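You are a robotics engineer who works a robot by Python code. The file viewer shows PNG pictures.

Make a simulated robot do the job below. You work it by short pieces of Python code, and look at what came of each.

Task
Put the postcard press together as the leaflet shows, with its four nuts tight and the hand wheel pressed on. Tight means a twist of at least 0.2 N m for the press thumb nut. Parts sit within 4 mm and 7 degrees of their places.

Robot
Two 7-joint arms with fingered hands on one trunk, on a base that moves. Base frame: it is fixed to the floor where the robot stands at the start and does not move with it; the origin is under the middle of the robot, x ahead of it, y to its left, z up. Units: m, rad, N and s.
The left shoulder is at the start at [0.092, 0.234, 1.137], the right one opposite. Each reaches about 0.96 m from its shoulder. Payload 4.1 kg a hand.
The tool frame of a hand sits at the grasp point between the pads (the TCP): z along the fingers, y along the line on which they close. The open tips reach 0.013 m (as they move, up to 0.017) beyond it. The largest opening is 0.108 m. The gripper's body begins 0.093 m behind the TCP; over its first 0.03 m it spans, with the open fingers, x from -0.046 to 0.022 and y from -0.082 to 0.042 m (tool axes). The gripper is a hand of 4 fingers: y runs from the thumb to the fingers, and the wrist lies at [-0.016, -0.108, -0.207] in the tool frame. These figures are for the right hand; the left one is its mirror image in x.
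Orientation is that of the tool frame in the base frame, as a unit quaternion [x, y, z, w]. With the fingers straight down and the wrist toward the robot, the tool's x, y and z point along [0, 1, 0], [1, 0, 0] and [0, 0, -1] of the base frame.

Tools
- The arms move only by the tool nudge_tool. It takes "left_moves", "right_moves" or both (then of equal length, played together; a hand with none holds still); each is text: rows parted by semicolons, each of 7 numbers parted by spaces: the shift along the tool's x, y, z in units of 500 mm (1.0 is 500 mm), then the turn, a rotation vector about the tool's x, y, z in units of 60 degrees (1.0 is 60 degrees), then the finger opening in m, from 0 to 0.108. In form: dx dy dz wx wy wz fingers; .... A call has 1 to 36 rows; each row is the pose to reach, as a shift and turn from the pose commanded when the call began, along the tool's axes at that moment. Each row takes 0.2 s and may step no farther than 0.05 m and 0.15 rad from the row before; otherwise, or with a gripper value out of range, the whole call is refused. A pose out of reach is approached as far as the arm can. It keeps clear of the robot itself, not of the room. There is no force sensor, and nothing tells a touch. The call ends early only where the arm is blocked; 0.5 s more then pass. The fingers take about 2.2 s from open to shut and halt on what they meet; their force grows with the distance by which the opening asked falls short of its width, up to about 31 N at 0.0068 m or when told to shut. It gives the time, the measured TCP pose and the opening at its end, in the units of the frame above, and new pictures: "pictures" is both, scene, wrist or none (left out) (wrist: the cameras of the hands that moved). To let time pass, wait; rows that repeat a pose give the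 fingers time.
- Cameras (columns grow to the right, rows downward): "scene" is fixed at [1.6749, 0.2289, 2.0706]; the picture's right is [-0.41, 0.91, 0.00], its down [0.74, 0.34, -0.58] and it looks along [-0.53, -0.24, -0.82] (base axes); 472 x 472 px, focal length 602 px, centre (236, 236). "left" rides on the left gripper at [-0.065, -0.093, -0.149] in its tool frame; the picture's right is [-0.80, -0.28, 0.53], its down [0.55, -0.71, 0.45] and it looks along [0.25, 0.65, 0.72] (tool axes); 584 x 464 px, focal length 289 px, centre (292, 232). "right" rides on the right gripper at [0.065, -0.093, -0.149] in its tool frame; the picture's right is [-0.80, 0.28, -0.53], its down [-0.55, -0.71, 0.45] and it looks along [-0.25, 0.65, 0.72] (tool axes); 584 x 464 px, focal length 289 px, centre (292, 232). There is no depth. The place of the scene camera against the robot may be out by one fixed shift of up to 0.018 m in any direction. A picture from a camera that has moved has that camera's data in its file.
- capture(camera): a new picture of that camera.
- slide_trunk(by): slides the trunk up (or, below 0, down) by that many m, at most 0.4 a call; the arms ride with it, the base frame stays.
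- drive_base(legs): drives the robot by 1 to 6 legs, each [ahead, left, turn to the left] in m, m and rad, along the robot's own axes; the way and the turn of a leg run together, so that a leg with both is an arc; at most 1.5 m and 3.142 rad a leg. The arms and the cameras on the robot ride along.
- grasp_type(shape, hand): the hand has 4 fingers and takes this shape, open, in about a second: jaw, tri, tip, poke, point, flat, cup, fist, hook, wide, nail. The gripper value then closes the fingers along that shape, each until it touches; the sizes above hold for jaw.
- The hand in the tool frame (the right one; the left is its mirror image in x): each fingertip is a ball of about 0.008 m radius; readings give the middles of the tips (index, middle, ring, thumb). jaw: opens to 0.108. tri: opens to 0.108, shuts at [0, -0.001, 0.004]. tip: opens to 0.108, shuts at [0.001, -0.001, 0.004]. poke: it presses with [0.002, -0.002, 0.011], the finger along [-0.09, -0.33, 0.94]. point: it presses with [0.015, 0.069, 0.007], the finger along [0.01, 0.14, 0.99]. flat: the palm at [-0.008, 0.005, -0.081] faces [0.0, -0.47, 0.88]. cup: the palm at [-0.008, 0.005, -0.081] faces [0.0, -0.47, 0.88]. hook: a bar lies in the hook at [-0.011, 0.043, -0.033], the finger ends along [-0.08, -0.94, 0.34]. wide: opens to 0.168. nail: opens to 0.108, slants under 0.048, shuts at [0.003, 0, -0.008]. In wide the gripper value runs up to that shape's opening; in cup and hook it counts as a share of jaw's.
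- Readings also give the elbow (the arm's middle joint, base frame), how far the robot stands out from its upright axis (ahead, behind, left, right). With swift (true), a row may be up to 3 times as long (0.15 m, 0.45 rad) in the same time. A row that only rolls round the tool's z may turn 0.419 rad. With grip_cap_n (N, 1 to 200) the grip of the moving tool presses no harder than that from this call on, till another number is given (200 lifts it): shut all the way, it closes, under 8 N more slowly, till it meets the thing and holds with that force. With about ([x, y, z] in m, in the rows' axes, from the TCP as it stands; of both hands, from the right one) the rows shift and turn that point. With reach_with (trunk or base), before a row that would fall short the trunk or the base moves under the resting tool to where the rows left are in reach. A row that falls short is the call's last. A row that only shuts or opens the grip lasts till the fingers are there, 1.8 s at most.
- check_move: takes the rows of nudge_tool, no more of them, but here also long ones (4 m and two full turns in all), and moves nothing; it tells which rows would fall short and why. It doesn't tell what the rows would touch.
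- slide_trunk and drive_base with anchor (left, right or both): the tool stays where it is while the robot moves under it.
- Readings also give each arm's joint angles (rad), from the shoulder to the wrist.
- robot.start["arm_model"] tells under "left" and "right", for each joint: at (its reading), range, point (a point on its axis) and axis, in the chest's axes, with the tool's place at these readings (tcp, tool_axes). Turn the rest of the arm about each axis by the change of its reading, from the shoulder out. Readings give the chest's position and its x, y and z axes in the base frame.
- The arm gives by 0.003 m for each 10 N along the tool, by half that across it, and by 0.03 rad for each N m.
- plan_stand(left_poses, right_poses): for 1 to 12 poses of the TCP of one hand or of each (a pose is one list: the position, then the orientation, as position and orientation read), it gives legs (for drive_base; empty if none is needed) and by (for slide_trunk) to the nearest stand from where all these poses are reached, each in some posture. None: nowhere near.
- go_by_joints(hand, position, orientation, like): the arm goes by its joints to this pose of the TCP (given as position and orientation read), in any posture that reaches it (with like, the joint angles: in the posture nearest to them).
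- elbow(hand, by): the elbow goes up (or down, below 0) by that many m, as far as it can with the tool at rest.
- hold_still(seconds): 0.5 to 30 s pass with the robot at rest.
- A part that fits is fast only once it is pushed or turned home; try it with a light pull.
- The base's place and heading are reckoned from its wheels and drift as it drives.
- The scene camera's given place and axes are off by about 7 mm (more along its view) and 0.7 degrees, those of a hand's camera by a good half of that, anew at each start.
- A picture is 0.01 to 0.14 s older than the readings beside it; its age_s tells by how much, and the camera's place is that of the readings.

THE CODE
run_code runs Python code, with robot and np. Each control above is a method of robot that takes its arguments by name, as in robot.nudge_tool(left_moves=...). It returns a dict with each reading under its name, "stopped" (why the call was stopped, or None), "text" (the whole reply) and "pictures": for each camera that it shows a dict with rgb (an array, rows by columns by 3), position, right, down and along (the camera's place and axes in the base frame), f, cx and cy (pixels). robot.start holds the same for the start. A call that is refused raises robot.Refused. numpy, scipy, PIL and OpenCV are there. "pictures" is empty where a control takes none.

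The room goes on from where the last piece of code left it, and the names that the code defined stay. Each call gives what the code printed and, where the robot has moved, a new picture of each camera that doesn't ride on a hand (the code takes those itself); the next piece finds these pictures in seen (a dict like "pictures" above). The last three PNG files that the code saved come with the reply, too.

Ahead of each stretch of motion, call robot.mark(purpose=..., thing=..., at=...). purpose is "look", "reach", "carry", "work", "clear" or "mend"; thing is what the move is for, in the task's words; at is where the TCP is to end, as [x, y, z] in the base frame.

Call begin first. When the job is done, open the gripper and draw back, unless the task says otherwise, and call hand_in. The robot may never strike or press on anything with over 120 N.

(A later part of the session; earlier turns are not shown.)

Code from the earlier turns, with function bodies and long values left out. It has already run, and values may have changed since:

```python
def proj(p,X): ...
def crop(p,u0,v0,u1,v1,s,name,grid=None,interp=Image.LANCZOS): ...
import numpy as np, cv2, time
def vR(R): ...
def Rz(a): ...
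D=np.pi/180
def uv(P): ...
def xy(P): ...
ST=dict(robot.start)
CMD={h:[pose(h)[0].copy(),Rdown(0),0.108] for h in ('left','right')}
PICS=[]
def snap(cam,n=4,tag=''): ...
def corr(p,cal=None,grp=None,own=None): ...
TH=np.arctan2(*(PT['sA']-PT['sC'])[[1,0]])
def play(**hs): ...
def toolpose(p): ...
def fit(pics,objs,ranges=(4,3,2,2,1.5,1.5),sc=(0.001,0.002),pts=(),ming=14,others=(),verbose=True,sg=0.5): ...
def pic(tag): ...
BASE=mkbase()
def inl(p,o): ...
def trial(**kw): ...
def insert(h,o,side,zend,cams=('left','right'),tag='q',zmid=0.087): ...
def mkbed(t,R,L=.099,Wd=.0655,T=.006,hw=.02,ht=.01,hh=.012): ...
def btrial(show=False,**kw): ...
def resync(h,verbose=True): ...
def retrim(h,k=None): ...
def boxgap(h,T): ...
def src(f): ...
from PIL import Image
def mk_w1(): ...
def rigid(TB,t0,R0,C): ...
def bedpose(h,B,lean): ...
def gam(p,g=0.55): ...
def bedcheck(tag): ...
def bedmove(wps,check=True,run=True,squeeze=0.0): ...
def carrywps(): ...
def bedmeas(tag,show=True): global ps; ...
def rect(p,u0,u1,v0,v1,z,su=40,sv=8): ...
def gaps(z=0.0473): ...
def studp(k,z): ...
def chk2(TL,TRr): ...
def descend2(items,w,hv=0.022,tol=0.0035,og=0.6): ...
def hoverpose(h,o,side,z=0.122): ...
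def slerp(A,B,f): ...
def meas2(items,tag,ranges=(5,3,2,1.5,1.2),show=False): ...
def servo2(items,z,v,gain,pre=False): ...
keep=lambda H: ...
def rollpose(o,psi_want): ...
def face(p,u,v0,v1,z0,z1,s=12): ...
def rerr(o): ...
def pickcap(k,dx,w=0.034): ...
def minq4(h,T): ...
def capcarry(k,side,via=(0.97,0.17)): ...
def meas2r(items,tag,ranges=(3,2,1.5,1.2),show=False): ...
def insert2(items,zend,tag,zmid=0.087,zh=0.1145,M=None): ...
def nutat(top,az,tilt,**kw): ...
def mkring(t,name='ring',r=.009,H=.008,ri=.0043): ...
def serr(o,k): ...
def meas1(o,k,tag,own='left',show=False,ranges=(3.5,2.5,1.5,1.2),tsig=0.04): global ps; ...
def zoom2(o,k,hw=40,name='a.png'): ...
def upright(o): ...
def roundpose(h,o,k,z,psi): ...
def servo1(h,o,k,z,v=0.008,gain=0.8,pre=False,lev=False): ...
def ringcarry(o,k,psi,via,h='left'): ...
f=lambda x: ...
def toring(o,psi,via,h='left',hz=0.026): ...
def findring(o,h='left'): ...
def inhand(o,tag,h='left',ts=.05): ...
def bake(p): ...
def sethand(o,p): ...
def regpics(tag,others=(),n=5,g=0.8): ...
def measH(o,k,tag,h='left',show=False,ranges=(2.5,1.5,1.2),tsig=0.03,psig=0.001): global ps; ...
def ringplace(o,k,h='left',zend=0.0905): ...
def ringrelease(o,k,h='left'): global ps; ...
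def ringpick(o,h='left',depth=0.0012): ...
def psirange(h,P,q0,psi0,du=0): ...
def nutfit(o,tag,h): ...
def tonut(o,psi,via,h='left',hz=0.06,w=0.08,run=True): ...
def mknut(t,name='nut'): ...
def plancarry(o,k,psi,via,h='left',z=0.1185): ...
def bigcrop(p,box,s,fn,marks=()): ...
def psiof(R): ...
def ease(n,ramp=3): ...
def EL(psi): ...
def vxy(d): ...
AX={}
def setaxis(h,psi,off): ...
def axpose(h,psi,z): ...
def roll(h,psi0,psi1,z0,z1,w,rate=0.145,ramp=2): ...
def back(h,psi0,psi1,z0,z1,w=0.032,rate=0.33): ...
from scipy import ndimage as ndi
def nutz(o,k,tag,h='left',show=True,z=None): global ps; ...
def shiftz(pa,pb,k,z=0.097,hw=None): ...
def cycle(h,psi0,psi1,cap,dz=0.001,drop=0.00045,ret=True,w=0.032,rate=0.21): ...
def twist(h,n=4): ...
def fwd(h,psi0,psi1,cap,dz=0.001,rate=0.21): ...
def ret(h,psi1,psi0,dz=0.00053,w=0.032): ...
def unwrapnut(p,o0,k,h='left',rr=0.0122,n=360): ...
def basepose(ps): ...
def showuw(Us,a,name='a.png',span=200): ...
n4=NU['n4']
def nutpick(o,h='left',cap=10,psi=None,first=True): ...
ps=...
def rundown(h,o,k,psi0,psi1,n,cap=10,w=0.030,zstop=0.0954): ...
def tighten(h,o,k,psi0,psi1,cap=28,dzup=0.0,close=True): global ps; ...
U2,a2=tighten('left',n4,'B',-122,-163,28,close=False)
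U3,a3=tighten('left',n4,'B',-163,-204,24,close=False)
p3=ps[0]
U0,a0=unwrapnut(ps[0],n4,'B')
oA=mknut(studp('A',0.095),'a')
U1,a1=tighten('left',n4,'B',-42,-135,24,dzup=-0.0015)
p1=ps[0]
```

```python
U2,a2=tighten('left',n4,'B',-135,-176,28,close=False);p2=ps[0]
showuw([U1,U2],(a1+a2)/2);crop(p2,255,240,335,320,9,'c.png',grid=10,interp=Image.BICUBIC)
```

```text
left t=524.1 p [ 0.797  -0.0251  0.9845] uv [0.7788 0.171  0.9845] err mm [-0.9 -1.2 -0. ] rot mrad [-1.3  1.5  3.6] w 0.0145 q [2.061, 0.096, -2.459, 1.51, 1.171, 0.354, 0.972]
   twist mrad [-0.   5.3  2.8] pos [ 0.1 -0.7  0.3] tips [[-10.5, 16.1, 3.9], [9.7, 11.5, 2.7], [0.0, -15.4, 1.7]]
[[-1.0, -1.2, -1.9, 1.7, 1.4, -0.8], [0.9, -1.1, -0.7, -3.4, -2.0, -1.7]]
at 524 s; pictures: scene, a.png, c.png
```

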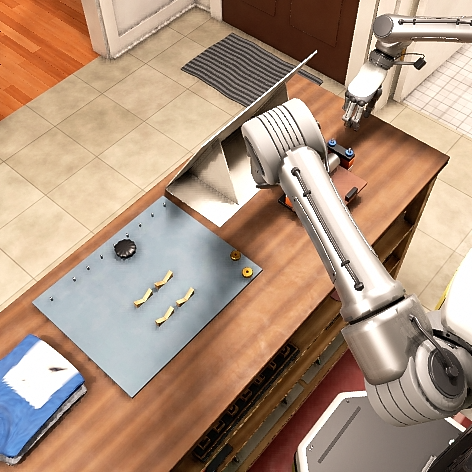

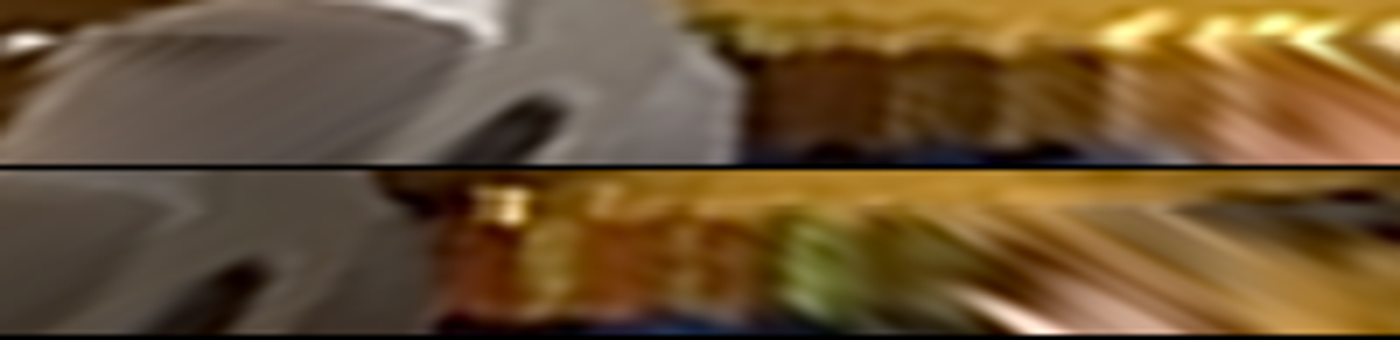

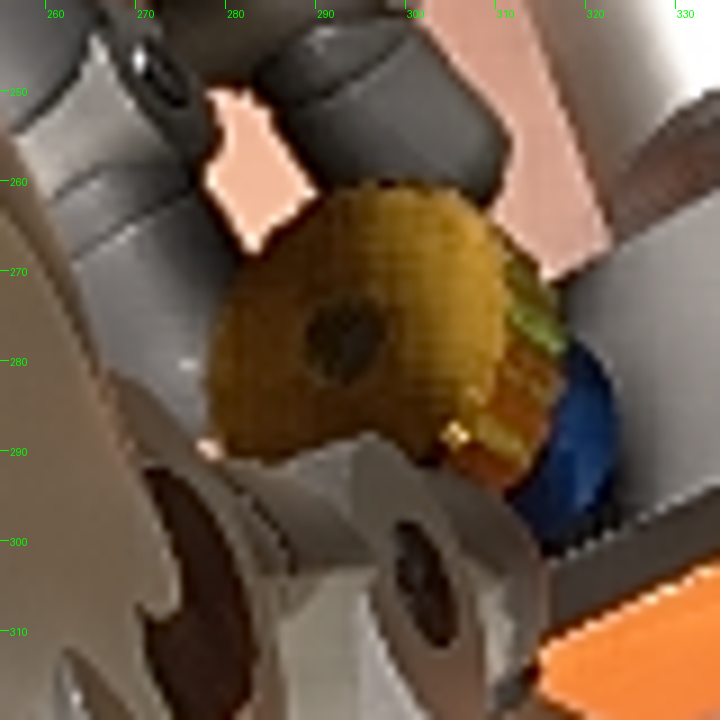

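```python
def lastpull(h,o,k,psi,cap=30,step=41,w=0.030):
    z=CMD[h][0][2];e0=twist(h)[0];play(**{h:[axpose(h,psi,z)+(w,)]});e1=twist(h)[0];print('spring back mrad',(e1-e0).round(1))
    T=roll(h,psi,psi+step,z,z,w,rate=0.25)+[axpose(h,psi+step,z)+(0.0,)]*2+roll(h,psi+step,psi,z,z,0.0,rate=0.14)
    play(**{h:T},grip_cap_n=cap);e,p_=twist(h);print('   twist mrad',e.round(1),'pos',uv(p_).round(1),'tips',(np.array(ST[h+'_fingertips'])[[0,1,3]]*1000).round(1).tolist())
    global ps
    ps,own=regpics(o.name+'t%d'%len(PICS),others=[o]);print(own)
    return unwrapnut(ps[h=='right'],o,k)
U3,a3=lastpull('left',n4,'B',-176);p3=ps[0]
showuw([U2,U3],a3);ims=[np.array(crop(p,255,240,335,320,9,'c.png',grid=10,interp=Image.BICUBIC)) for p in(p2,p3)];Image.fromarray(np.hstack(ims)).save('c.png')
```

```text
left t=526.2 p [ 0.7948 -0.0244  0.9838] uv [0.7765 0.1711 0.9838] err mm [-3.1 -0.5 -0.7] rot mrad [-0.3 -2.8  0.8] w 0.0309 q [2.063, 0.087, -2.468, 1.501, 1.164, 0.367, 0.984]
spring back mrad [ 0.6 -6.2 -2.9]
left t=530.1 p [ 0.7994 -0.0284  0.9837] uv [0.782  0.1684 0.9837] err mm [ 1.5 -4.5 -0.8] rot mrad [-5.4  3.3 -2. ] w 0.0078 q [2.065, 0.091, -2.47, 1.51, 1.196, 0.367, 0.948]
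   twist mrad [-2.8  5.8  1.2] pos [ 2.6 -3.5 -1.7] tips [[-14.6, 17.3, 5.2], [11.1, 3.2, 1.2], [-0.2, -13.0, 2.2]]
[[-0.7, -0.5, -0.0, 2.6, 3.4, -1.8], [0.5, 0.2, -0.3, -5.7, -2.9, -3.4]]
at 530 s; pictures: scene, a.png, c.png
```

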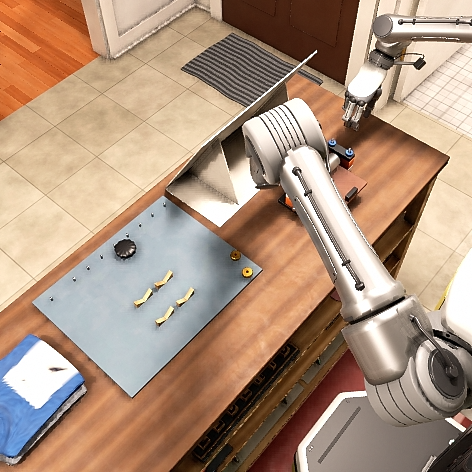

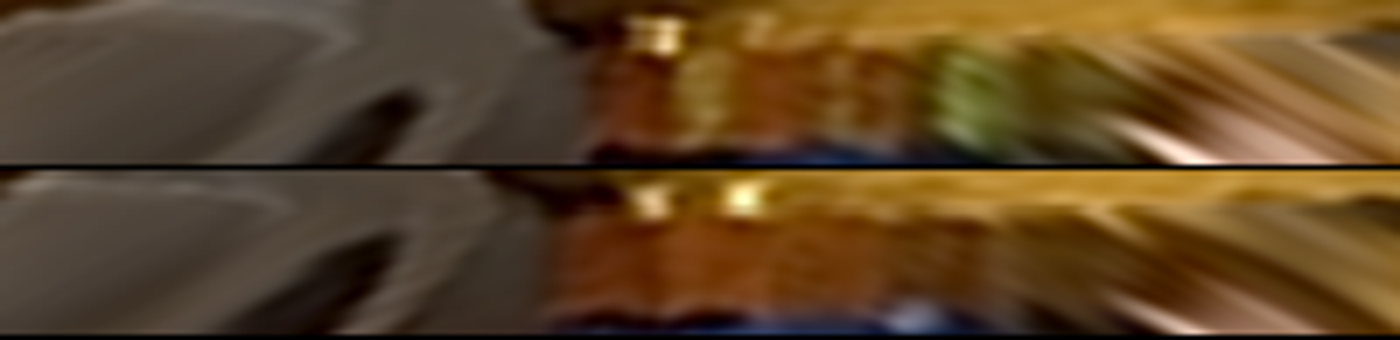

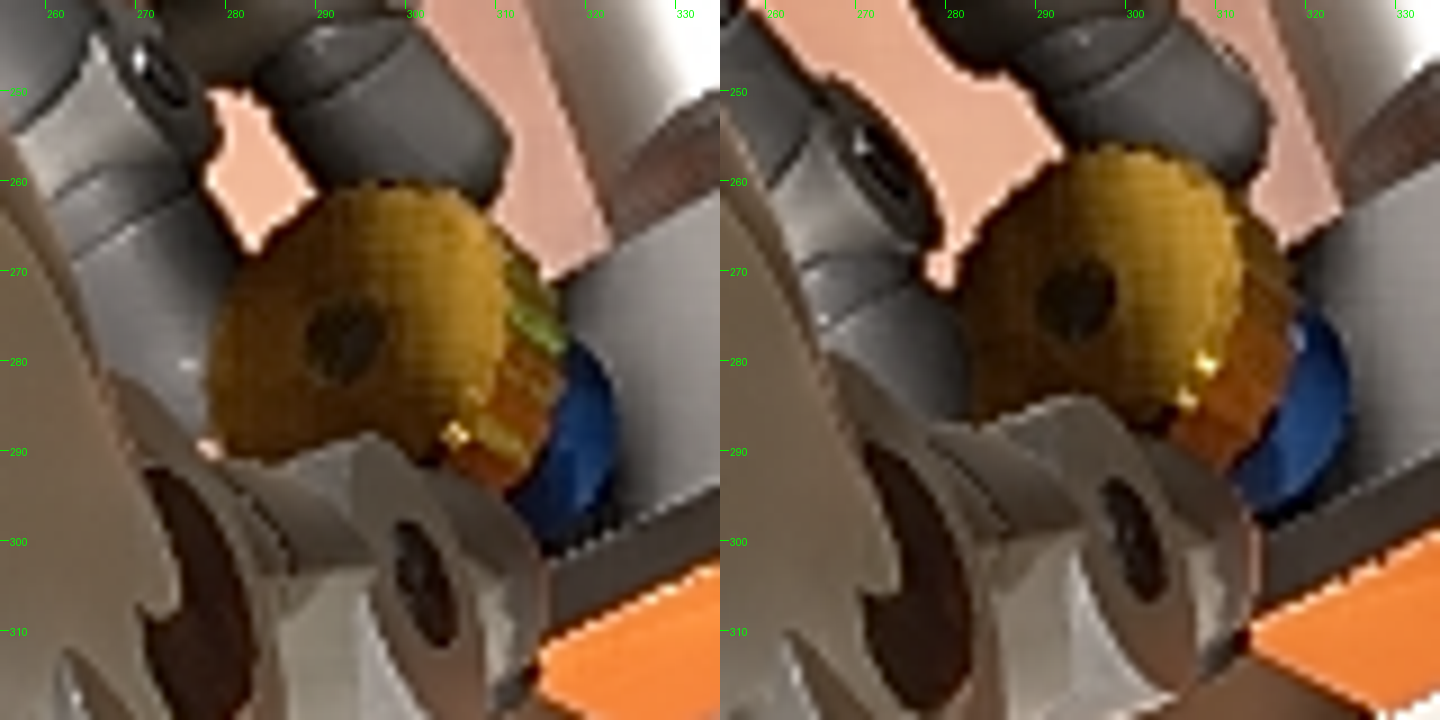

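```python
def tw(h,tag=''):
    e,p_=twist(h);print('  ',tag,'twist mrad',e.round(1),'pos',uv(p_).round(1),'tips',(np.array(ST[h+'_fingertips'])[[0,1,3]]*1000).round(1).tolist());return e
def knurl(h,o,k):
    p=gam(snap(h,6,h[0]+'kn%d'%len(PICS)),0.8);U,a=unwrapnut(p,o,k);return U,a,p
h='left';z=CMD[h][0][2];e0=tw(h,'closed');play(left=[axpose(h,-176,z)+(0.030,)]);e1=tw(h,'open')
K1=knurl(h,n4,'B')
off0=AX[h]['off'].copy();AX[h]['off']=np.array([0.0022,0.0002,0])
T=[axpose(h,-170,z)+(0.030,)]+roll(h,-170,-135,z,z,0.030,rate=0.14)+[axpose(h,-135,z)+(0.0,)]*2
play(left=T,grip_cap_n=22);tw(h,'gripped')
play(left=roll(h,-135,-149,z,z,0.0,rate=0.1));tw(h,'14 deg')
play(left=roll(h,-149,-176,z,z,0.0,rate=0.14));tw(h,'41 deg');K2=knurl(h,n4,'B')
play(left=[axpose(h,-176,z)+(0.030,)]);tw(h,'open')
K3=knurl(h,n4,'B')
showuw([K1[0],K2[0],K3[0]],K1[1]);ims=[np.array(crop(K[2],260,245,330,315,7,'c.png',grid=10,interp=Image.BICUBIC)) for K in(K1,K2,K3)];Image.fromarray(np.hstack(ims)).save('c.png')
```

```text
closed twist mrad [-2.8  5.8  1.2] pos [ 2.6 -3.5 -1.7] tips [[-14.6, 17.3, 5.2], [11.1, 3.2, 1.2], [-0.2, -13.0, 2.2]]
left t=531.7 p [ 0.7978 -0.0246  0.9835] uv [0.7795 0.1717 0.9835] err mm [-0.1 -0.7 -1. ] rot mrad [-2.6  3.1 -3.5] w 0.0322 q [2.066, 0.084, -2.471, 1.506, 1.192, 0.368, 0.956]
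   open twist mrad [-2.2  2.6 -2.3] pos [ 0.5 -0.4 -1.4] tips [[-8.2, 23.2, 4.1], [8.1, 23.0, 4.0], [0.0, -23.5, 3.0]]
left t=534.8 p [ 0.7959 -0.0246  0.9849] uv [0.7777 0.1712 0.9849] err mm [-1.2 -3.1  0.4] rot mrad [0.2 4.5 0.2] w 0.0167 q [1.679, 0.319, -1.838, 1.702, 0.84, -0.707, 1.414]
   gripped twist mrad [0.1 5.3 2. ] pos [-0.3 -0.7  0.4] tips [[-9.5, 15.0, 3.8], [9.5, 13.1, 2.9], [-0.5, -17.6, 3.4]]
left t=536.1 p [ 0.7973 -0.0252  0.9837] uv [0.7792 0.171  0.9837] err mm [-0.1 -3.7 -0.8] rot mrad [-0.4  2.8  0.3] w 0.0162 q [1.738, 0.33, -1.915, 1.672, 0.953, -0.466, 1.162]
   14 deg twist mrad [0.7 4.4 0.8] pos [ 1.3 -1.5  0.4] tips [[-10.2, 14.2, 5.6], [10.2, 12.2, 2.8], [0.3, -17.0, 2.0]]
left t=537.6 p [ 0.7966 -0.0247  0.9833] uv [0.7784 0.1713 0.9833] err mm [-1.6 -2.7 -1.2] rot mrad [-2.3  5.9  6.4] w 0.0162 q [2.077, 0.077, -2.473, 1.52, 1.251, 0.367, 0.915]
   41 deg twist mrad [-1.8  6.1  5.2] pos [-1.5 -0.5 -0.7] tips [[-11.5, 13.2, 4.9], [10.5, 13.0, 3.1], [0.3, -17.0, 2.0]]
left t=539.1 p [ 0.7977 -0.0233  0.9825] uv [0.7791 0.1729 0.9825] err mm [-0.5 -1.3 -2. ] rot mrad [-3.8  4.6  0.8] w 0.0292 q [2.077, 0.077, -2.477, 1.52, 1.246, 0.37, 0.918]
   open twist mrad [-2.   5.2  1. ] pos [ 0.3 -0.  -0.5] tips [[-10.3, 23.4, 5.3], [10.1, 23.0, 4.1], [0.6, -23.9, 3.4]]
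at 539 s; pictures: scene, a.png, c.png
```

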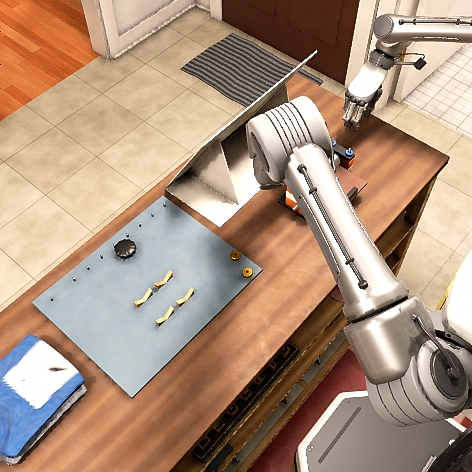

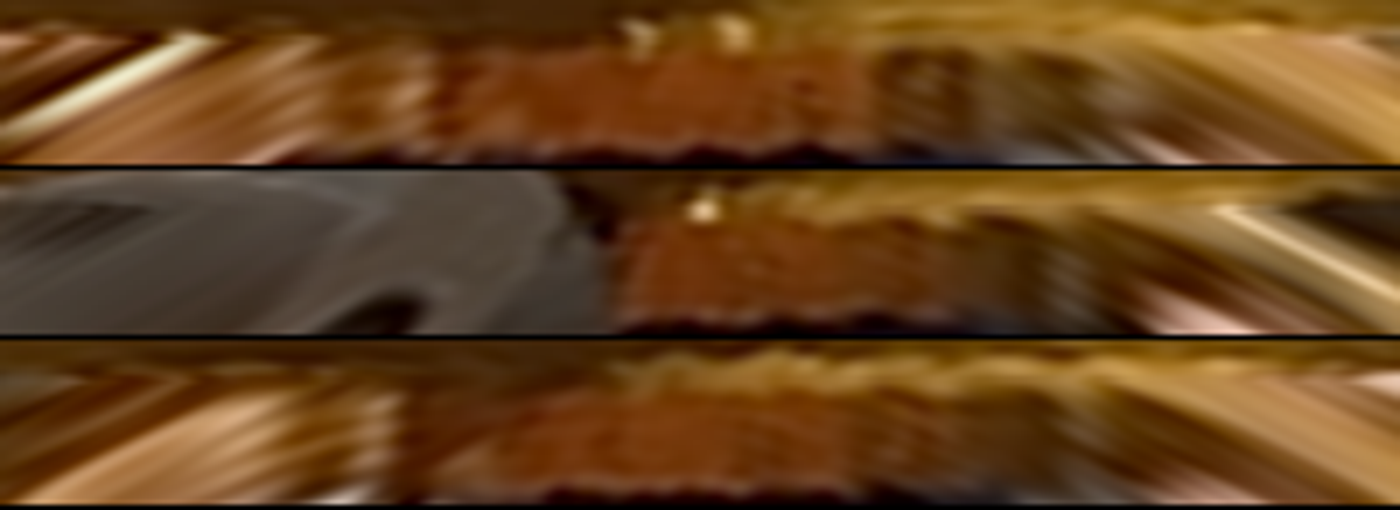

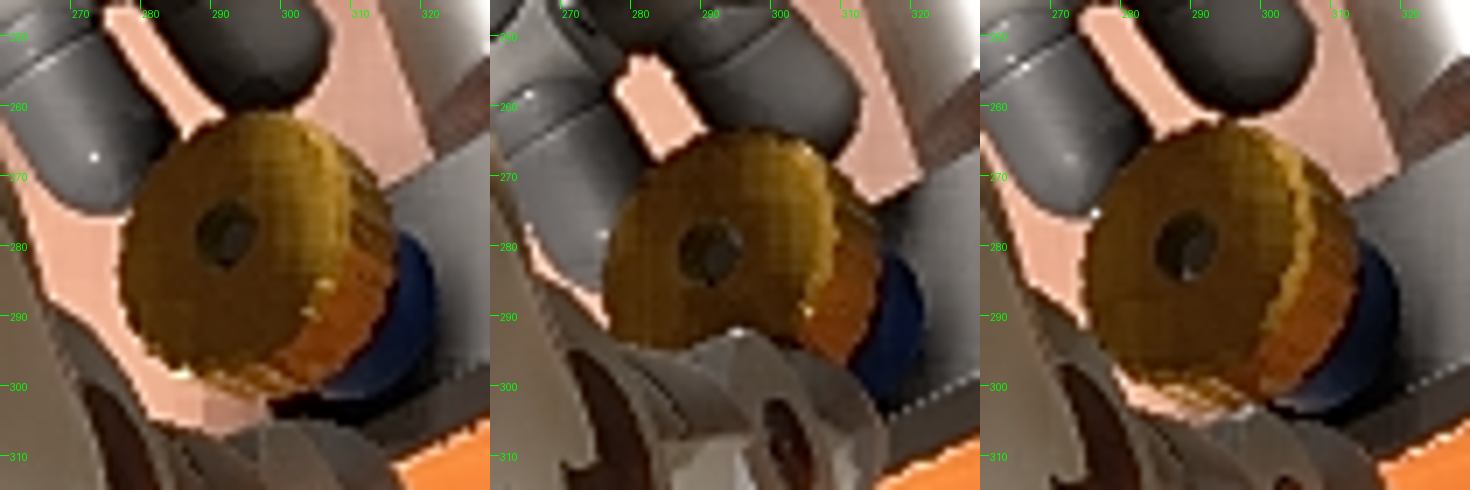

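```python
def zfromleft(p,k,z0=0.095):
    p=dict(p);p.pop('own',None);o=mknut(studp(k,z0),'tmp');o.R=BASE.R.copy()
    BASE.t=xy([0.6996,0.1995,0.8742]);BASE.R=Rz(TH-0.2*D);BASE.sig=np.array([1e-5]*3+[1e-5,1e-5,1e-5])
    fit([p],[BASE],ranges=(6,4,3,2,1.5),verbose=False,sc=(.002,.003),others=[o]);p=bake(p)
    o.sig=np.array([.003,.003,1e-5,1e-4,1e-4,1e-4]);fit([p],[o],ranges=(4,3,2,1.5,1.2),sc=(1e-5,1e-5),verbose=False)
    c=corr(p)['position'];d=o.t+[0,0,0.014]-c;S=studp(k,0);dh=d[:2]/np.linalg.norm(d[:2]);s=((S-c)[:2]@dh)/np.linalg.norm(d[:2]);X=c+d*s
    return round((X[2]-0.014-S[2])*1000,2),round(np.cross(dh,(X-S)[:2])*1000,2),round(inl(p,o)[1],2)
for p in PICS[-75:]:
    if p['cam']=='left' and (p['tag'].startswith('Ln3') or p['tag'].startswith('Ln4') or 'kn' in p['tag']):
        k='A' if p['tag'].startswith('Ln3') else 'B'
        print(p['tag'],k,'psi %.0f'%psiof(p['cmd']['left'][1]),'w %.3f'%p['cmd']['left'][2],zfromleft(gam(p,0.8),k))
```

```text
Ln3n A psi -45 w 0.032 (np.float64(97.49), np.float64(0.56), np.float64(0.62))
Ln3o0 A psi -45 w 0.032 (np.float64(96.85), np.float64(0.47), np.float64(0.66))
Ln3o1 A psi -45 w 0.032 (np.float64(96.78), np.float64(0.35), np.float64(0.65))
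Ln3p0 A psi -45 w 0.032 (np.float64(96.28), np.float64(0.46), np.float64(0.66))
Ln3p1 A psi -45 w 0.032 (np.float64(95.73), np.float64(0.24), np.float64(0.68))
Ln3q A psi 145 w 0.000 (np.float64(95.99), np.float64(0.49), np.float64(0.72))
Ln3r A psi -45 w 0.032 (np.float64(95.15), np.float64(0.23), np.float64(0.64))
Ln3s A psi 145 w 0.000 (np.float64(95.54), np.float64(0.49), np.float64(0.57))
Ln3t A psi -45 w 0.032 (np.float64(94.75), np.float64(0.39), np.float64(0.71))
Ln3u A psi -135 w 0.000 (np.float64(94.67), np.float64(-0.74), np.float64(0.74))
Ln3v A psi -176 w 0.000 (np.float64(94.33), np.float64(-0.63), np.float64(0.65))
Ln4e B psi -42 w 0.000 (np.float64(92.58), np.float64(2.92), np.float64(0.67))
Ln4f B psi -42 w 0.000 (np.float64(93.55), np.float64(1.95), np.float64(0.67))
Ln4g B psi -42 w 0.000 (np.float64(95.8), np.float64(2.17), np.float64(0.46))
Ln4h B psi -42 w 0.000 (np.float64(92.68), np.float64(2.71), np.float64(0.67))
Ln4i B psi -42 w 0.000 (np.float64(99.29), np.float64(-0.21), np.float64(0.79))
Ln4j B psi -42 w 0.000 (np.float64(99.28), np.float64(-0.22), np.float64(0.78))
Ln4j B psi -42 w 0.030 (np.float64(98.94), np.float64(-0.07), np.float64(0.75))
Ln4r325 B psi -42 w 0.030 (np.float64(98.52), np.float64(-0.2), np.float64(0.78))
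Ln4r327 B psi -42 w 0.030 (np.float64(98.01), np.float64(-0.06), np.float64(0.65))
Ln4r329 B psi -42 w 0.030 (np.float64(97.64), np.float64(0.02), np.float64(0.75))
Ln4r331 B psi -42 w 0.030 (np.float64(96.96), np.float64(0.0), np.float64(0.72))
Ln4r333 B psi -42 w 0.030 (np.float64(96.44), np.float64(0.07), np.float64(0.62))
Ln4r335 B psi -42 w 0.030 (np.float64(95.78), np.float64(0.06), np.float64(0.67))
Ln4t337 B psi -122 w 0.000 (np.float64(94.48), np.float64(-0.12), np.float64(0.61))
Ln4t339 B psi -163 w 0.000 (np.float64(94.57), np.float64(-0.43), np.float64(0.61))
Ln4t341 B psi 156 w 0.000 (np.float64(95.61), np.float64(-0.21), np.float64(0.57))
Ln4u B psi -42 w 0.030 (np.float64(95.37), np.float64(0.16), np.float64(0.65))
Ln4t345 B psi -135 w 0.000 (np.float64(94.29), np.float64(-0.64), np.float64(0.64))
Ln4t347 B psi -176 w 0.000 (np.float64(94.53), np.float64(0.08), np.float64(0.74))
Ln4t349 B psi -176 w 0.000 (np.float64(94.36), np.float64(0.37), np.float64(0.68))
lkn351 B psi -176 w 0.030 (np.float64(94.42), np.float64(0.07), np.float64(0.74))
lkn352 B psi -176 w 0.000 (np.float64(94.79), np.float64(0.09), np.float64(0.73))
lkn353 B psi -176 w 0.030 (np.float64(94.32), np.float64(-0.01), np.float64(0.71))
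at 539 s; pictures: none, as the robot has not moved
```

```python
def outline(p,k,z0=0.0945,N=22,ret=False):
    p=dict(p);p.pop('own',None);o=mknut(studp(k,z0),'tmp');o.R=BASE.R.copy()
    BASE.t=xy([0.6996,0.1995,0.8742]);BASE.R=Rz(TH-0.2*D);BASE.sig=np.array([1e-5]*3+[1e-5,1e-5,1e-5])
    fit([p],[BASE],ranges=(6,4,3,2,1.5),verbose=False,sc=(.002,.003),others=[o]);p=bake(p)
    o.sig=np.array([.003,.003,1e-5,1e-4,1e-4,1e-4]);fit([p],[o],ranges=(4,3,2,1.5,1.2),sc=(1e-5,1e-5),verbose=False);c=corr(p)
    d=(c['position']-o.t)@BASE.R;a=np.degrees(np.arctan2(d[1],d[0]));I=p['rgb'].astype(float);res=[]
    rs=np.arange(0.0098,0.0150,0.0001);strips=[]
    for z,lo,hi in((0.016,a+100,a+260),(0.0069,a-70,a+70),(0.016,a-70,a+70)):
        th=np.arange(int(lo),int(lo)+int(hi-lo),1.0)*D
        P=o.t+np.stack([rs[:,None]*np.cos(th),rs[:,None]*np.sin(th),z+0*rs[:,None]*th],-1).reshape(-1,3)@BASE.R.T;U=proj(c,P)-0.5
        S=np.stack([ndi.map_coordinates(I[...,j],U.T[::-1],order=3) for j in range(3)],-1).reshape(len(rs),len(th),3);strips.append((th,S))
    return a,strips
def stripimg(items,name='a.png'):
    rows=[]
    for a,strips in items:
        row=[]
        for th,S in strips[:2]:
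            S=np.clip(S,0,255).copy();im=np.array(Image.fromarray(S.astype(np.uint8)).resize((S.shape[1]*5,S.shape[0]*2),Image.BICUBIC))
            for i,t in enumerate(th/D):
                if (t%(360/22))<1: x=int((i+0.5-(t%(360/22)))*5);im[:8,max(x,0):x+2]=(0,255,0);im[-8:,max(x,0):x+2]=(0,255,0)
            row.append(np.pad(im,((0,4),(0,1500//2+60-im.shape[1] if False else 6),(0,0))))
        r=np.hstack(row);rows.append(np.pad(r,((0,0),(0,1530-r.shape[1]),(0,0))))
    Image.fromarray(np.vstack(rows)).save(name)
tg=['Ln4r335','Ln4t337','Ln4t339','Ln4t341','Ln4u','Ln4t345','Ln4t347','Ln4t349','lkn351','lkn352','lkn353']
IT=[outline(gam(pic(t),0.7),'B') for t in tg];stripimg(IT)
```

```text
at 539 s; pictures: a.png
```

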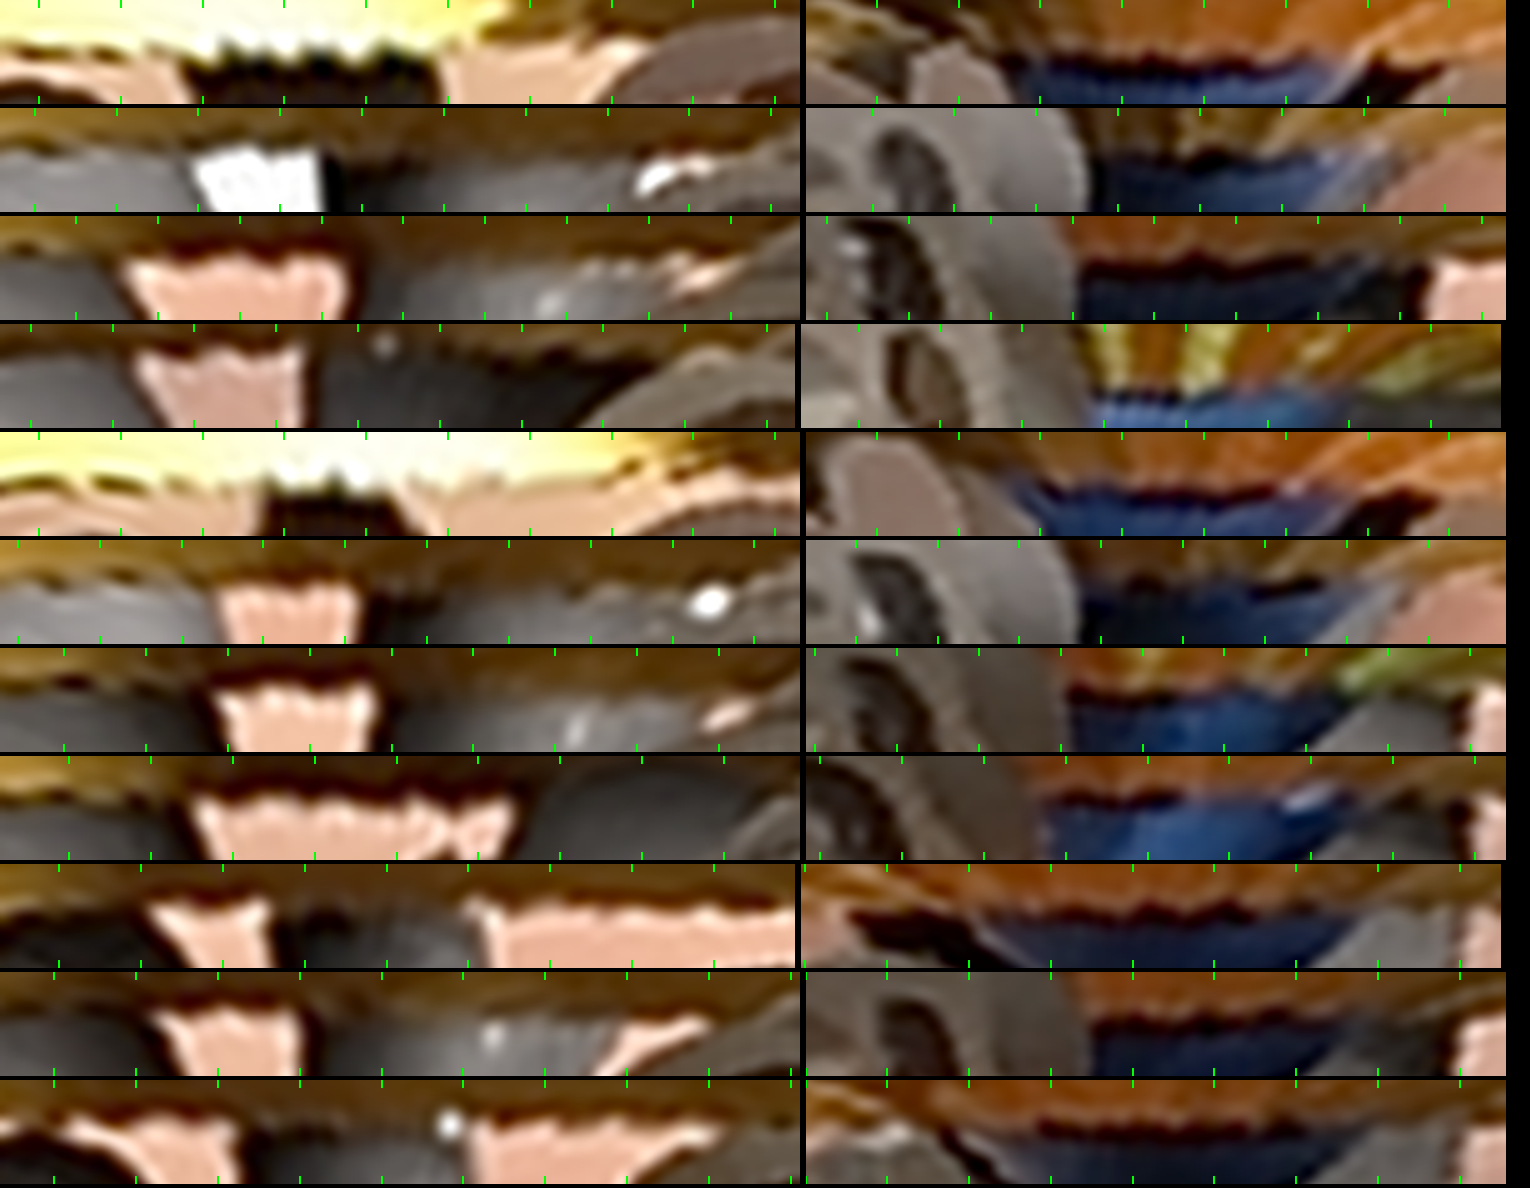

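```python
h='left';z=CMD[h][0][2];AX[h]['off']=np.array([0.0015,0.0002,0])
T=roll(h,-176,-104,z,z,0.030,rate=0.14)+[axpose(h,-104,z)+(0.0,)]*2+roll(h,-104,-120,z,z,0.0,rate=0.1)
play(left=T,grip_cap_n=20);tw(h,'-120');KK=[knurl(h,n4,'B')]
for ps_ in(-126,-132):
    play(left=[axpose(h,ps_+3,z)+(0.0,),axpose(h,ps_,z)+(0.0,)]);tw(h,str(ps_));KK.append(knurl(h,n4,'B'))
showuw([K[0] for K in KK],KK[1][1],span=120);ims=[np.array(crop(K[2],270,252,325,307,9,'c.png',grid=10,interp=Image.BICUBIC)) for K in KK];Image.fromarray(np.hstack(ims)).save('c.png')
```

```text
left t=543.5 p [ 0.7956 -0.0246  0.9844] uv [0.7774 0.1711 0.9844] err mm [-1.6 -2.6 -0.1] rot mrad [-2.2  5.2  4.2] w 0.0127 q [1.611, 0.267, -1.78, 1.691, 0.784, -0.951, 1.63]
   -120 twist mrad [-1.8  8.2  4.4] pos [-2.3 -2.3  1.2] tips [[-9.0, 12.1, 5.8], [10.3, 11.3, 3.9], [1.7, -20.0, 3.8]]
left t=544.4 p [ 0.7968 -0.0263  0.985 ] uv [0.7789 0.1698 0.985 ] err mm [-0.5 -4.2  0.5] rot mrad [-6.4  5.2  2.3] w 0.0115 q [1.611, 0.291, -1.789, 1.695, 0.777, -0.871, 1.536]
   -126 twist mrad [-5.8  6.5  4.9] pos [ 1.  -4.  -0.5] tips [[-10.2, 12.9, 6.4], [9.0, 9.6, 2.6], [1.7, -20.0, 3.8]]
left t=545.5 p [ 0.7964 -0.0249  0.984 ] uv [0.7782 0.171  0.984 ] err mm [-1.  -2.8 -0.5] rot mrad [0.9 1.8 2.4] w 0.0106 q [1.616, 0.305, -1.798, 1.686, 0.806, -0.782, 1.428]
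   -132 twist mrad [0.2 2.3 5.3] pos [ 1.  -3.9  0.8] tips [[-12.8, 12.5, 6.5], [10.1, 9.2, 3.5], [1.1, -19.1, 3.2]]
at 546 s; pictures: scene, a.png, c.png
```

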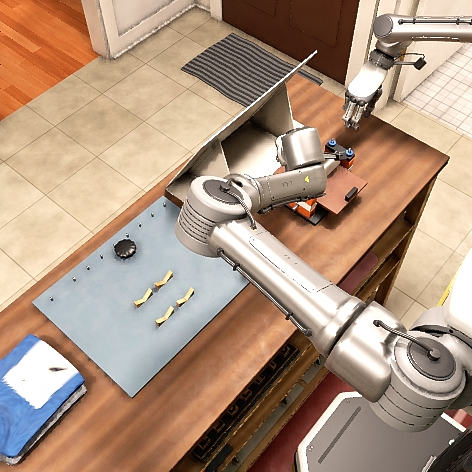

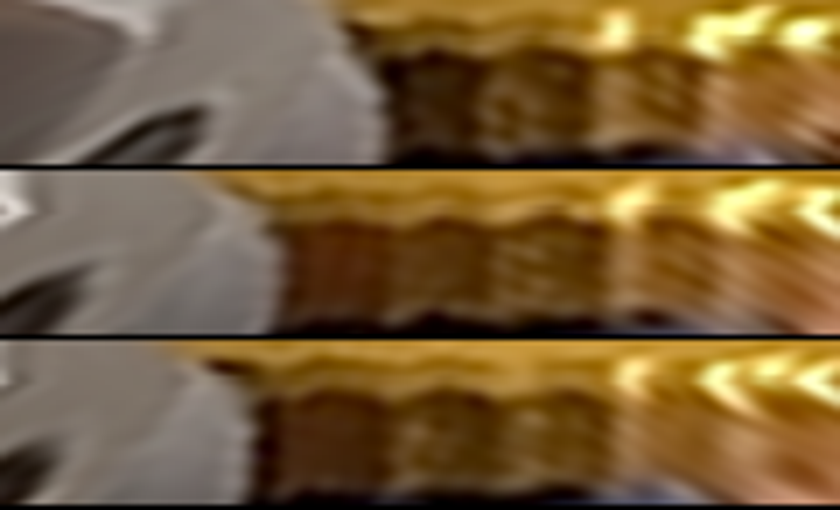

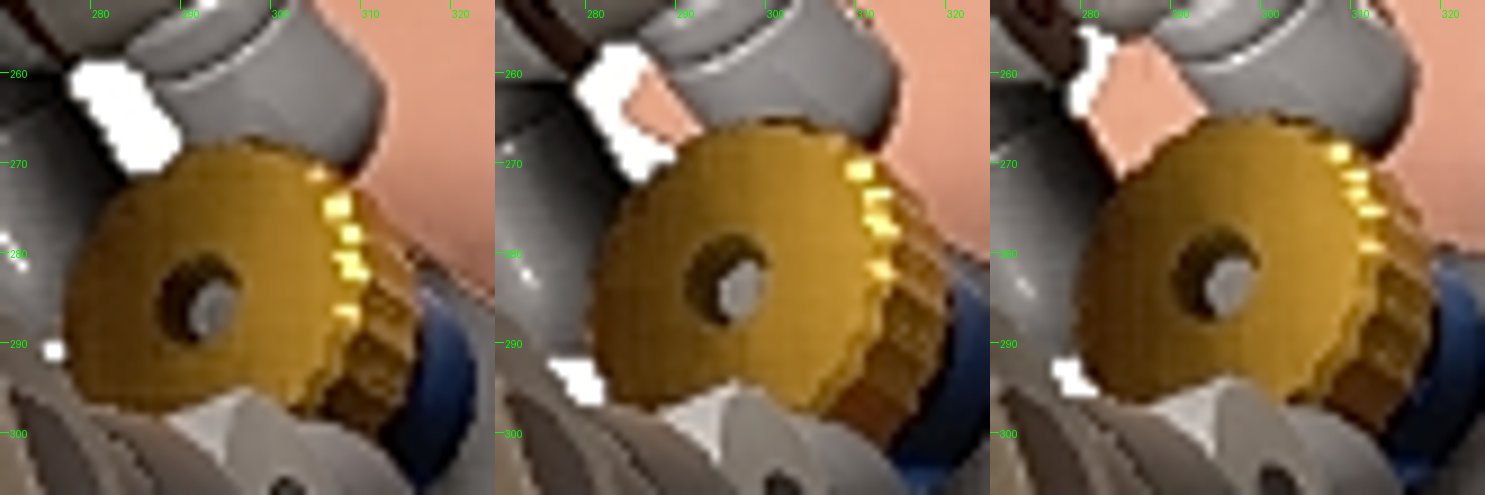

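```python
h='left';z=CMD[h][0][2];pA=KK[-1][2]
play(left=[axpose(h,-132,z-d)+(0.0,) for d in(0.002,0.0045,0.007)]);tw(h,'pressed');Kp=knurl(h,n4,'B')
ims=[np.array(crop(p,260,242,335,317,9,'c.png',grid=10,interp=Image.BICUBIC)) for p in(pA,Kp[2])];Image.fromarray(np.hstack(ims)).save('c.png')
```

```text
left t=546.6 p [ 0.7961 -0.0268  0.9825] uv [0.7784 0.1691 0.9825] err mm [-1.3 -4.7  5. ] rot mrad [ 0.1  4.5 -0.3] w 0.0125 q [1.609, 0.302, -1.798, 1.676, 0.803, -0.773, 1.422]
   pressed twist mrad [ 1.8  6.4 -0.7] pos [-1.9 -3.7  4.7] tips [[-9.4, 12.3, 5.7], [10.2, 8.4, 2.2], [0.8, -19.8, 2.5]]
at 547 s; pictures: scene, c.png
```

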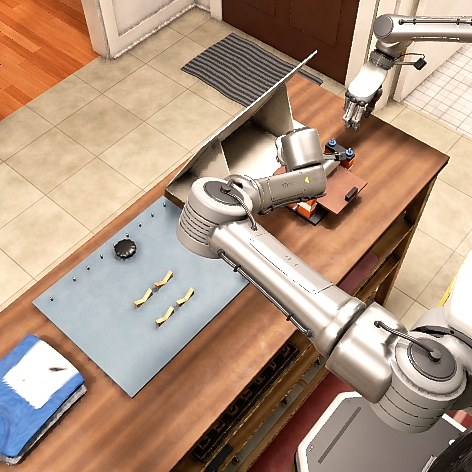

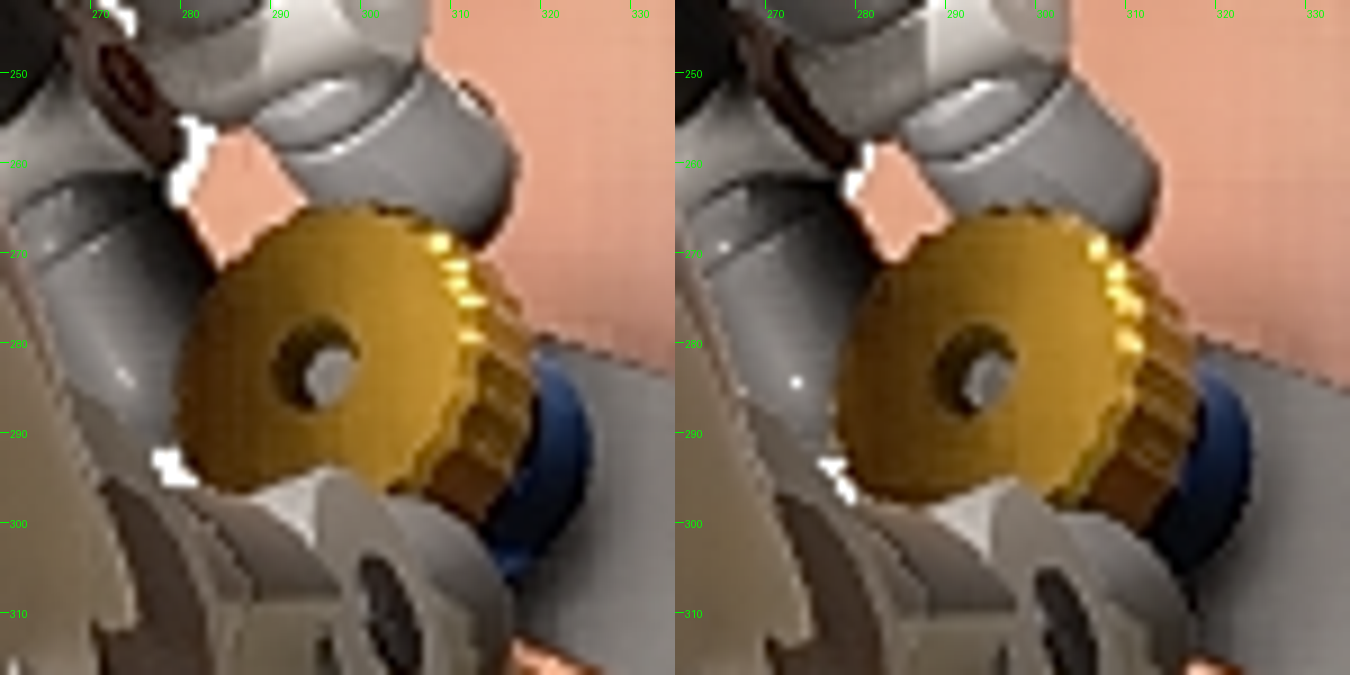

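```python
def handreg(p,others=()):
    p=dict(p);p.pop('own',None)
    BASE.t=xy([0.6996,0.1995,0.8742]);BASE.R=Rz(TH-0.2*D);BASE.sig=np.array([1e-5]*3+[1e-5,1e-5,1e-5])
    fit([p],[BASE],ranges=(6,4,3,2,1.5),verbose=False,sc=(.004,.01),others=others);t,R=toolpose(bake(p));Rc=p['cmd'][p['cam']][1]
    return (uv(t-p['cmd'][p['cam']][0])*1000).round(2),(vR(R@Rc.T)*1000).round(1)
for K in [K1,K2,K3]+KK+[Kp]: print(K[2]['tag'],handreg(K[2],[n4]))
play(left=[axpose(h,-132,z-d)+(0.0,) for d in(0.0095,0.012)]);tw(h,'pressed');Kq=knurl(h,n4,'B');print(handreg(Kq[2],[n4]))
ims=[np.array(crop(p,260,242,335,317,6,'c.png',grid=10,interp=Image.BICUBIC)) for p in(pA,Kp[2],Kq[2])];Image.fromarray(np.hstack(ims)).save('c.png')
```

```text
lkn351 (array([-1.28, -0.91, -1.85]), array([-1.1,  6.5, -3. ]))
lkn352 (array([-2.22, -2.29, -1.6 ]), array([3.5, 9.7, 3.5]))
lkn353 (array([-1.34, -1.1 , -2.3 ]), array([0.9, 9.9, 1.8]))
lkn354 (array([-2.21, -2.7 , -1.07]), array([-6.2, 17.3, -1.1]))
lkn355 (array([-1.01, -4.13, -0.66]), array([-13. ,  11.3,  -0.5]))
lkn356 (array([-1.49, -3.31, -0.34]), array([-7.1,  4. ,  0.8]))
lkn357 (array([-2.31, -3.85,  4.59]), array([-6.5,  9.5, -3.4]))
left t=547.5 p [ 0.7982 -0.0265  0.9727] uv [0.7804 0.1699 0.9727] err mm [ 0.8 -4.4  0.2] rot mrad [16.  -4.   4.1] w 0.0125 q [1.597, 0.297, -1.803, 1.665, 0.813, -0.768, 1.415]
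   pressed twist mrad [ 9.3 -7.6  3.6] pos [ 1.1 -5.2 -0.3] tips [[-9.0, 9.8, 3.5], [10.1, 5.8, 1.7], [-0.1, -14.3, 0.4]]
(array([-0.19, -4.97, -1.1 ]), array([-2.5, -2.5,  3.1]))
at 548 s; pictures: scene, c.png
```

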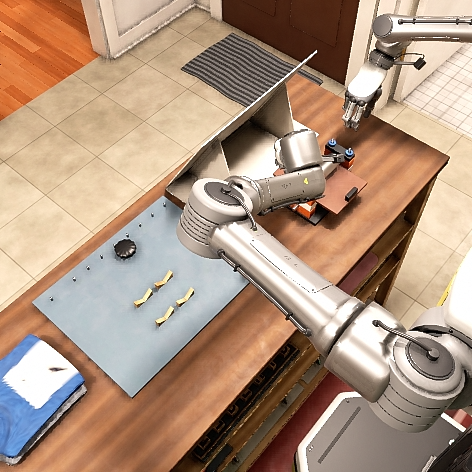

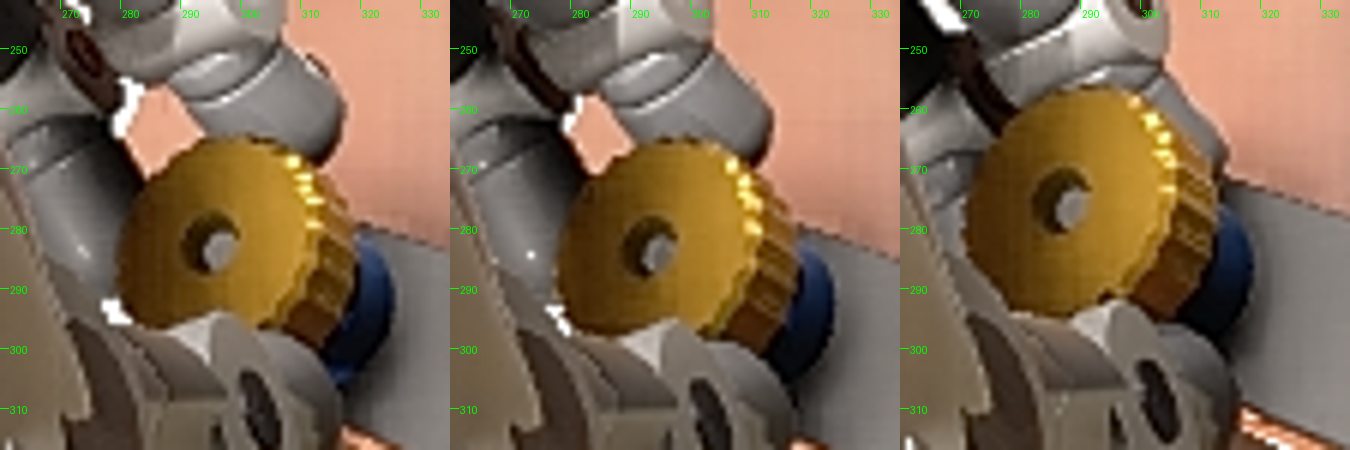

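```python
def nutin(h,o,k,zn=0.0945):
    """the nut's place in the tool frame, from the hand's own camera, its height being known"""
    p=gam(snap(h,5,h[0]+'ni%d'%len(PICS)),0.8);q=dict(p)
    BASE.t=xy([0.6996,0.1995,0.8742]);BASE.R=Rz(TH-0.2*D);BASE.sig=np.array([1e-5]*3+[1e-5,1e-5,1e-5])
    o.t=studp(k,zn);o.R=BASE.R.copy();fit([q],[BASE],ranges=(6,4,3,2,1.5),verbose=False,sc=(.002,.003),others=[o]);q=bake(q)
    o.sig=np.array([.003,.003,1e-5,1e-4,1e-4,1e-4]);fit([q],[o],ranges=(4,3,2,1.5,1.2),sc=(1e-5,1e-5),verbose=False);t,R=toolpose(q);it=(o.t-t)@R
    print('   nut in tool',(it*1000).round(1),inl(q,o),'rel stud',(serr(o,k)[0]*1000).round(1));return it,p
robot.mark(purpose='work',thing='thumb nut',at=axpose(h,-132,z)[0].tolist())
AX[h]['off']=np.array([0.002,0.0002,0]);zl=CMD[h][0][2]
T=[(CMD[h][0],CMD[h][1],0.031),axpose(h,-131,zl+0.004)+(0.031,),axpose(h,-125,zl+0.008)+(0.031,),axpose(h,-118,z)+(0.031,),axpose(h,-111,z)+(0.031,),axpose(h,-106,z)+(0.031,)]
play(left=T);tw(h,'open');it,p=nutin(h,n4,'B');crop(p,255,240,335,320,9,'c.png',grid=10,interp=Image.BICUBIC)
```

```text
left t=550.9 p [ 0.7941 -0.0219  0.9855] uv [0.7753 0.1734 0.9855] err mm [-2.6 -0.2  1. ] rot mrad [-3.3  3.  -3.4] w 0.0301 q [1.585, 0.215, -1.726, 1.677, 0.803, -1.162, 1.796]
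   open twist mrad [-4.   4.7 -3.5] pos [-0.2  0.3  1.1] tips [[-10.4, 22.2, 5.2], [8.7, 22.3, 4.4], [1.4, -23.6, 2.5]]
   nut in tool [ 2.  -0.5 16. ] (88, np.float64(0.6931818181818182)) rel stud [-0.   0.8 94.5]
at 551 s; pictures: scene, c.png
```

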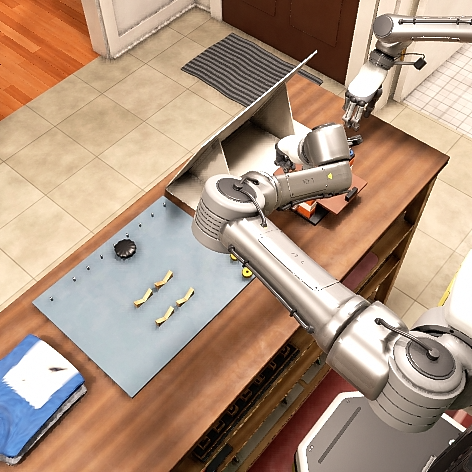

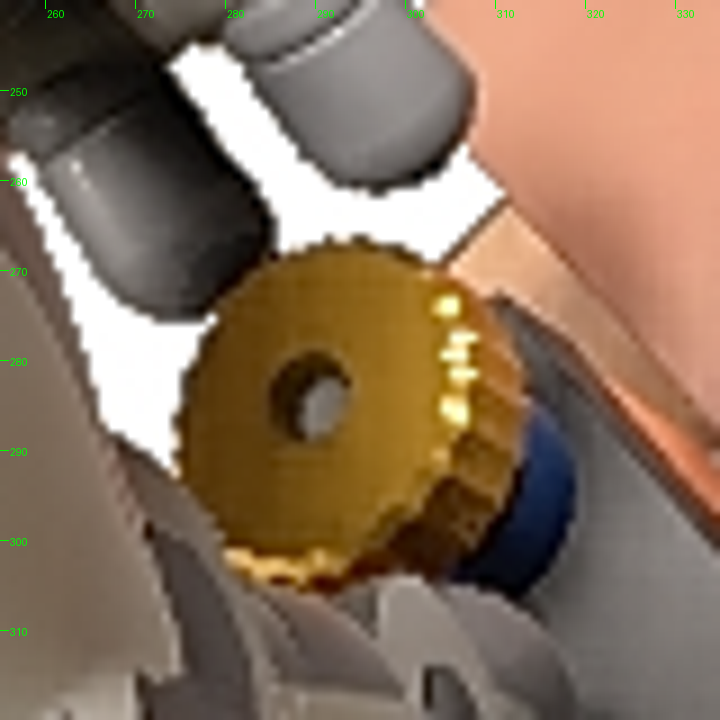

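```python
KK=[unwrapnut(p,n4,'B')+(p,)]
play(left=[axpose(h,-106,z)+(0.0,)]*2+roll(h,-106,-114,z,z,0.0,rate=0.07),grip_cap_n=20);tw(h,'-114');KK.append(knurl(h,n4,'B'))
for a_,b_ in((-114,-121),(-121,-128),(-128,-135)):
    play(left=[axpose(h,(a_+b_)/2,z)+(0.0,),axpose(h,b_,z)+(0.0,)],grip_cap_n=40);tw(h,str(b_));KK.append(knurl(h,n4,'B'));print(handreg(KK[-1][2],[n4]))
showuw([K[0] for K in KK],KK[2][1],span=120);ims=[np.array(crop(K[2],262,248,322,308,5,'c.png',grid=10,interp=Image.BICUBIC)) for K in KK];Image.fromarray(np.hstack(ims)).save('c.png')
```

```text
left t=552.6 p [ 0.796  -0.0215  0.985 ] uv [0.777  0.1742 0.985 ] err mm [-0.8  0.2  0.5] rot mrad [-5.7  2.   4.6] w 0.0161 q [1.58, 0.246, -1.737, 1.693, 0.777, -1.07, 1.689]
   -114 twist mrad [-6.7  3.2  5.5] pos [-1.8 -0.3  0.8] tips [[-9.6, 14.2, 3.9], [10.2, 15.1, 3.7], [-0.3, -17.0, 3.3]]
left t=553.5 p [ 0.7952 -0.0208  0.984 ] uv [0.776  0.1747 0.984 ] err mm [-1.7  0.9 -0.5] rot mrad [-3.4 -2.9  2.8] w 0.0143 q [1.58, 0.271, -1.742, 1.698, 0.775, -0.981, 1.581]
   -121 twist mrad [-3.7  1.   4.8] pos [-1.3  0.8 -0.5] tips [[-8.1, 14.5, 4.8], [11.3, 14.3, 4.4], [-0.1, -16.9, 0.9]]
(array([-1.67,  0.66, -1.14]), array([-12.2,  11.6,   2.6]))
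left t=554.4 p [ 0.7967 -0.0232  0.9835] uv [0.7781 0.1728 0.9835] err mm [-0.3 -1.5 -1. ] rot mrad [-3.6 -2.7  5.9] w 0.0133 q [1.58, 0.293, -1.751, 1.693, 0.789, -0.881, 1.463]
   -128 twist mrad [-3.9 -1.1  4.9] pos [-0.5  0.5  1.3] tips [[-12.6, 12.8, 4.3], [8.4, 14.2, 3.8], [-0.1, -17.7, 2.6]]
(array([-1.84, -0.14, -0.63]), array([-15.3,   2.6,   4.2]))
left t=555.3 p [ 0.7966 -0.0206  0.9846] uv [0.7774 0.1753 0.9846] err mm [-0.6  1.1  0.1] rot mrad [-1.7  1.   3.6] w 0.0135 q [1.583, 0.311, -1.761, 1.689, 0.806, -0.785, 1.347]
   -135 twist mrad [-3.1  2.6  4.3] pos [-0.9  0.6 -1.2] tips [[-12.9, 11.5, 5.1], [12.2, 13.6, 4.3], [0.2, -15.7, 2.5]]
(array([-2.65,  2.32, -0.09]), array([-14.8,   0.3,   6.3]))
at 555 s; pictures: scene, a.png, c.png
```

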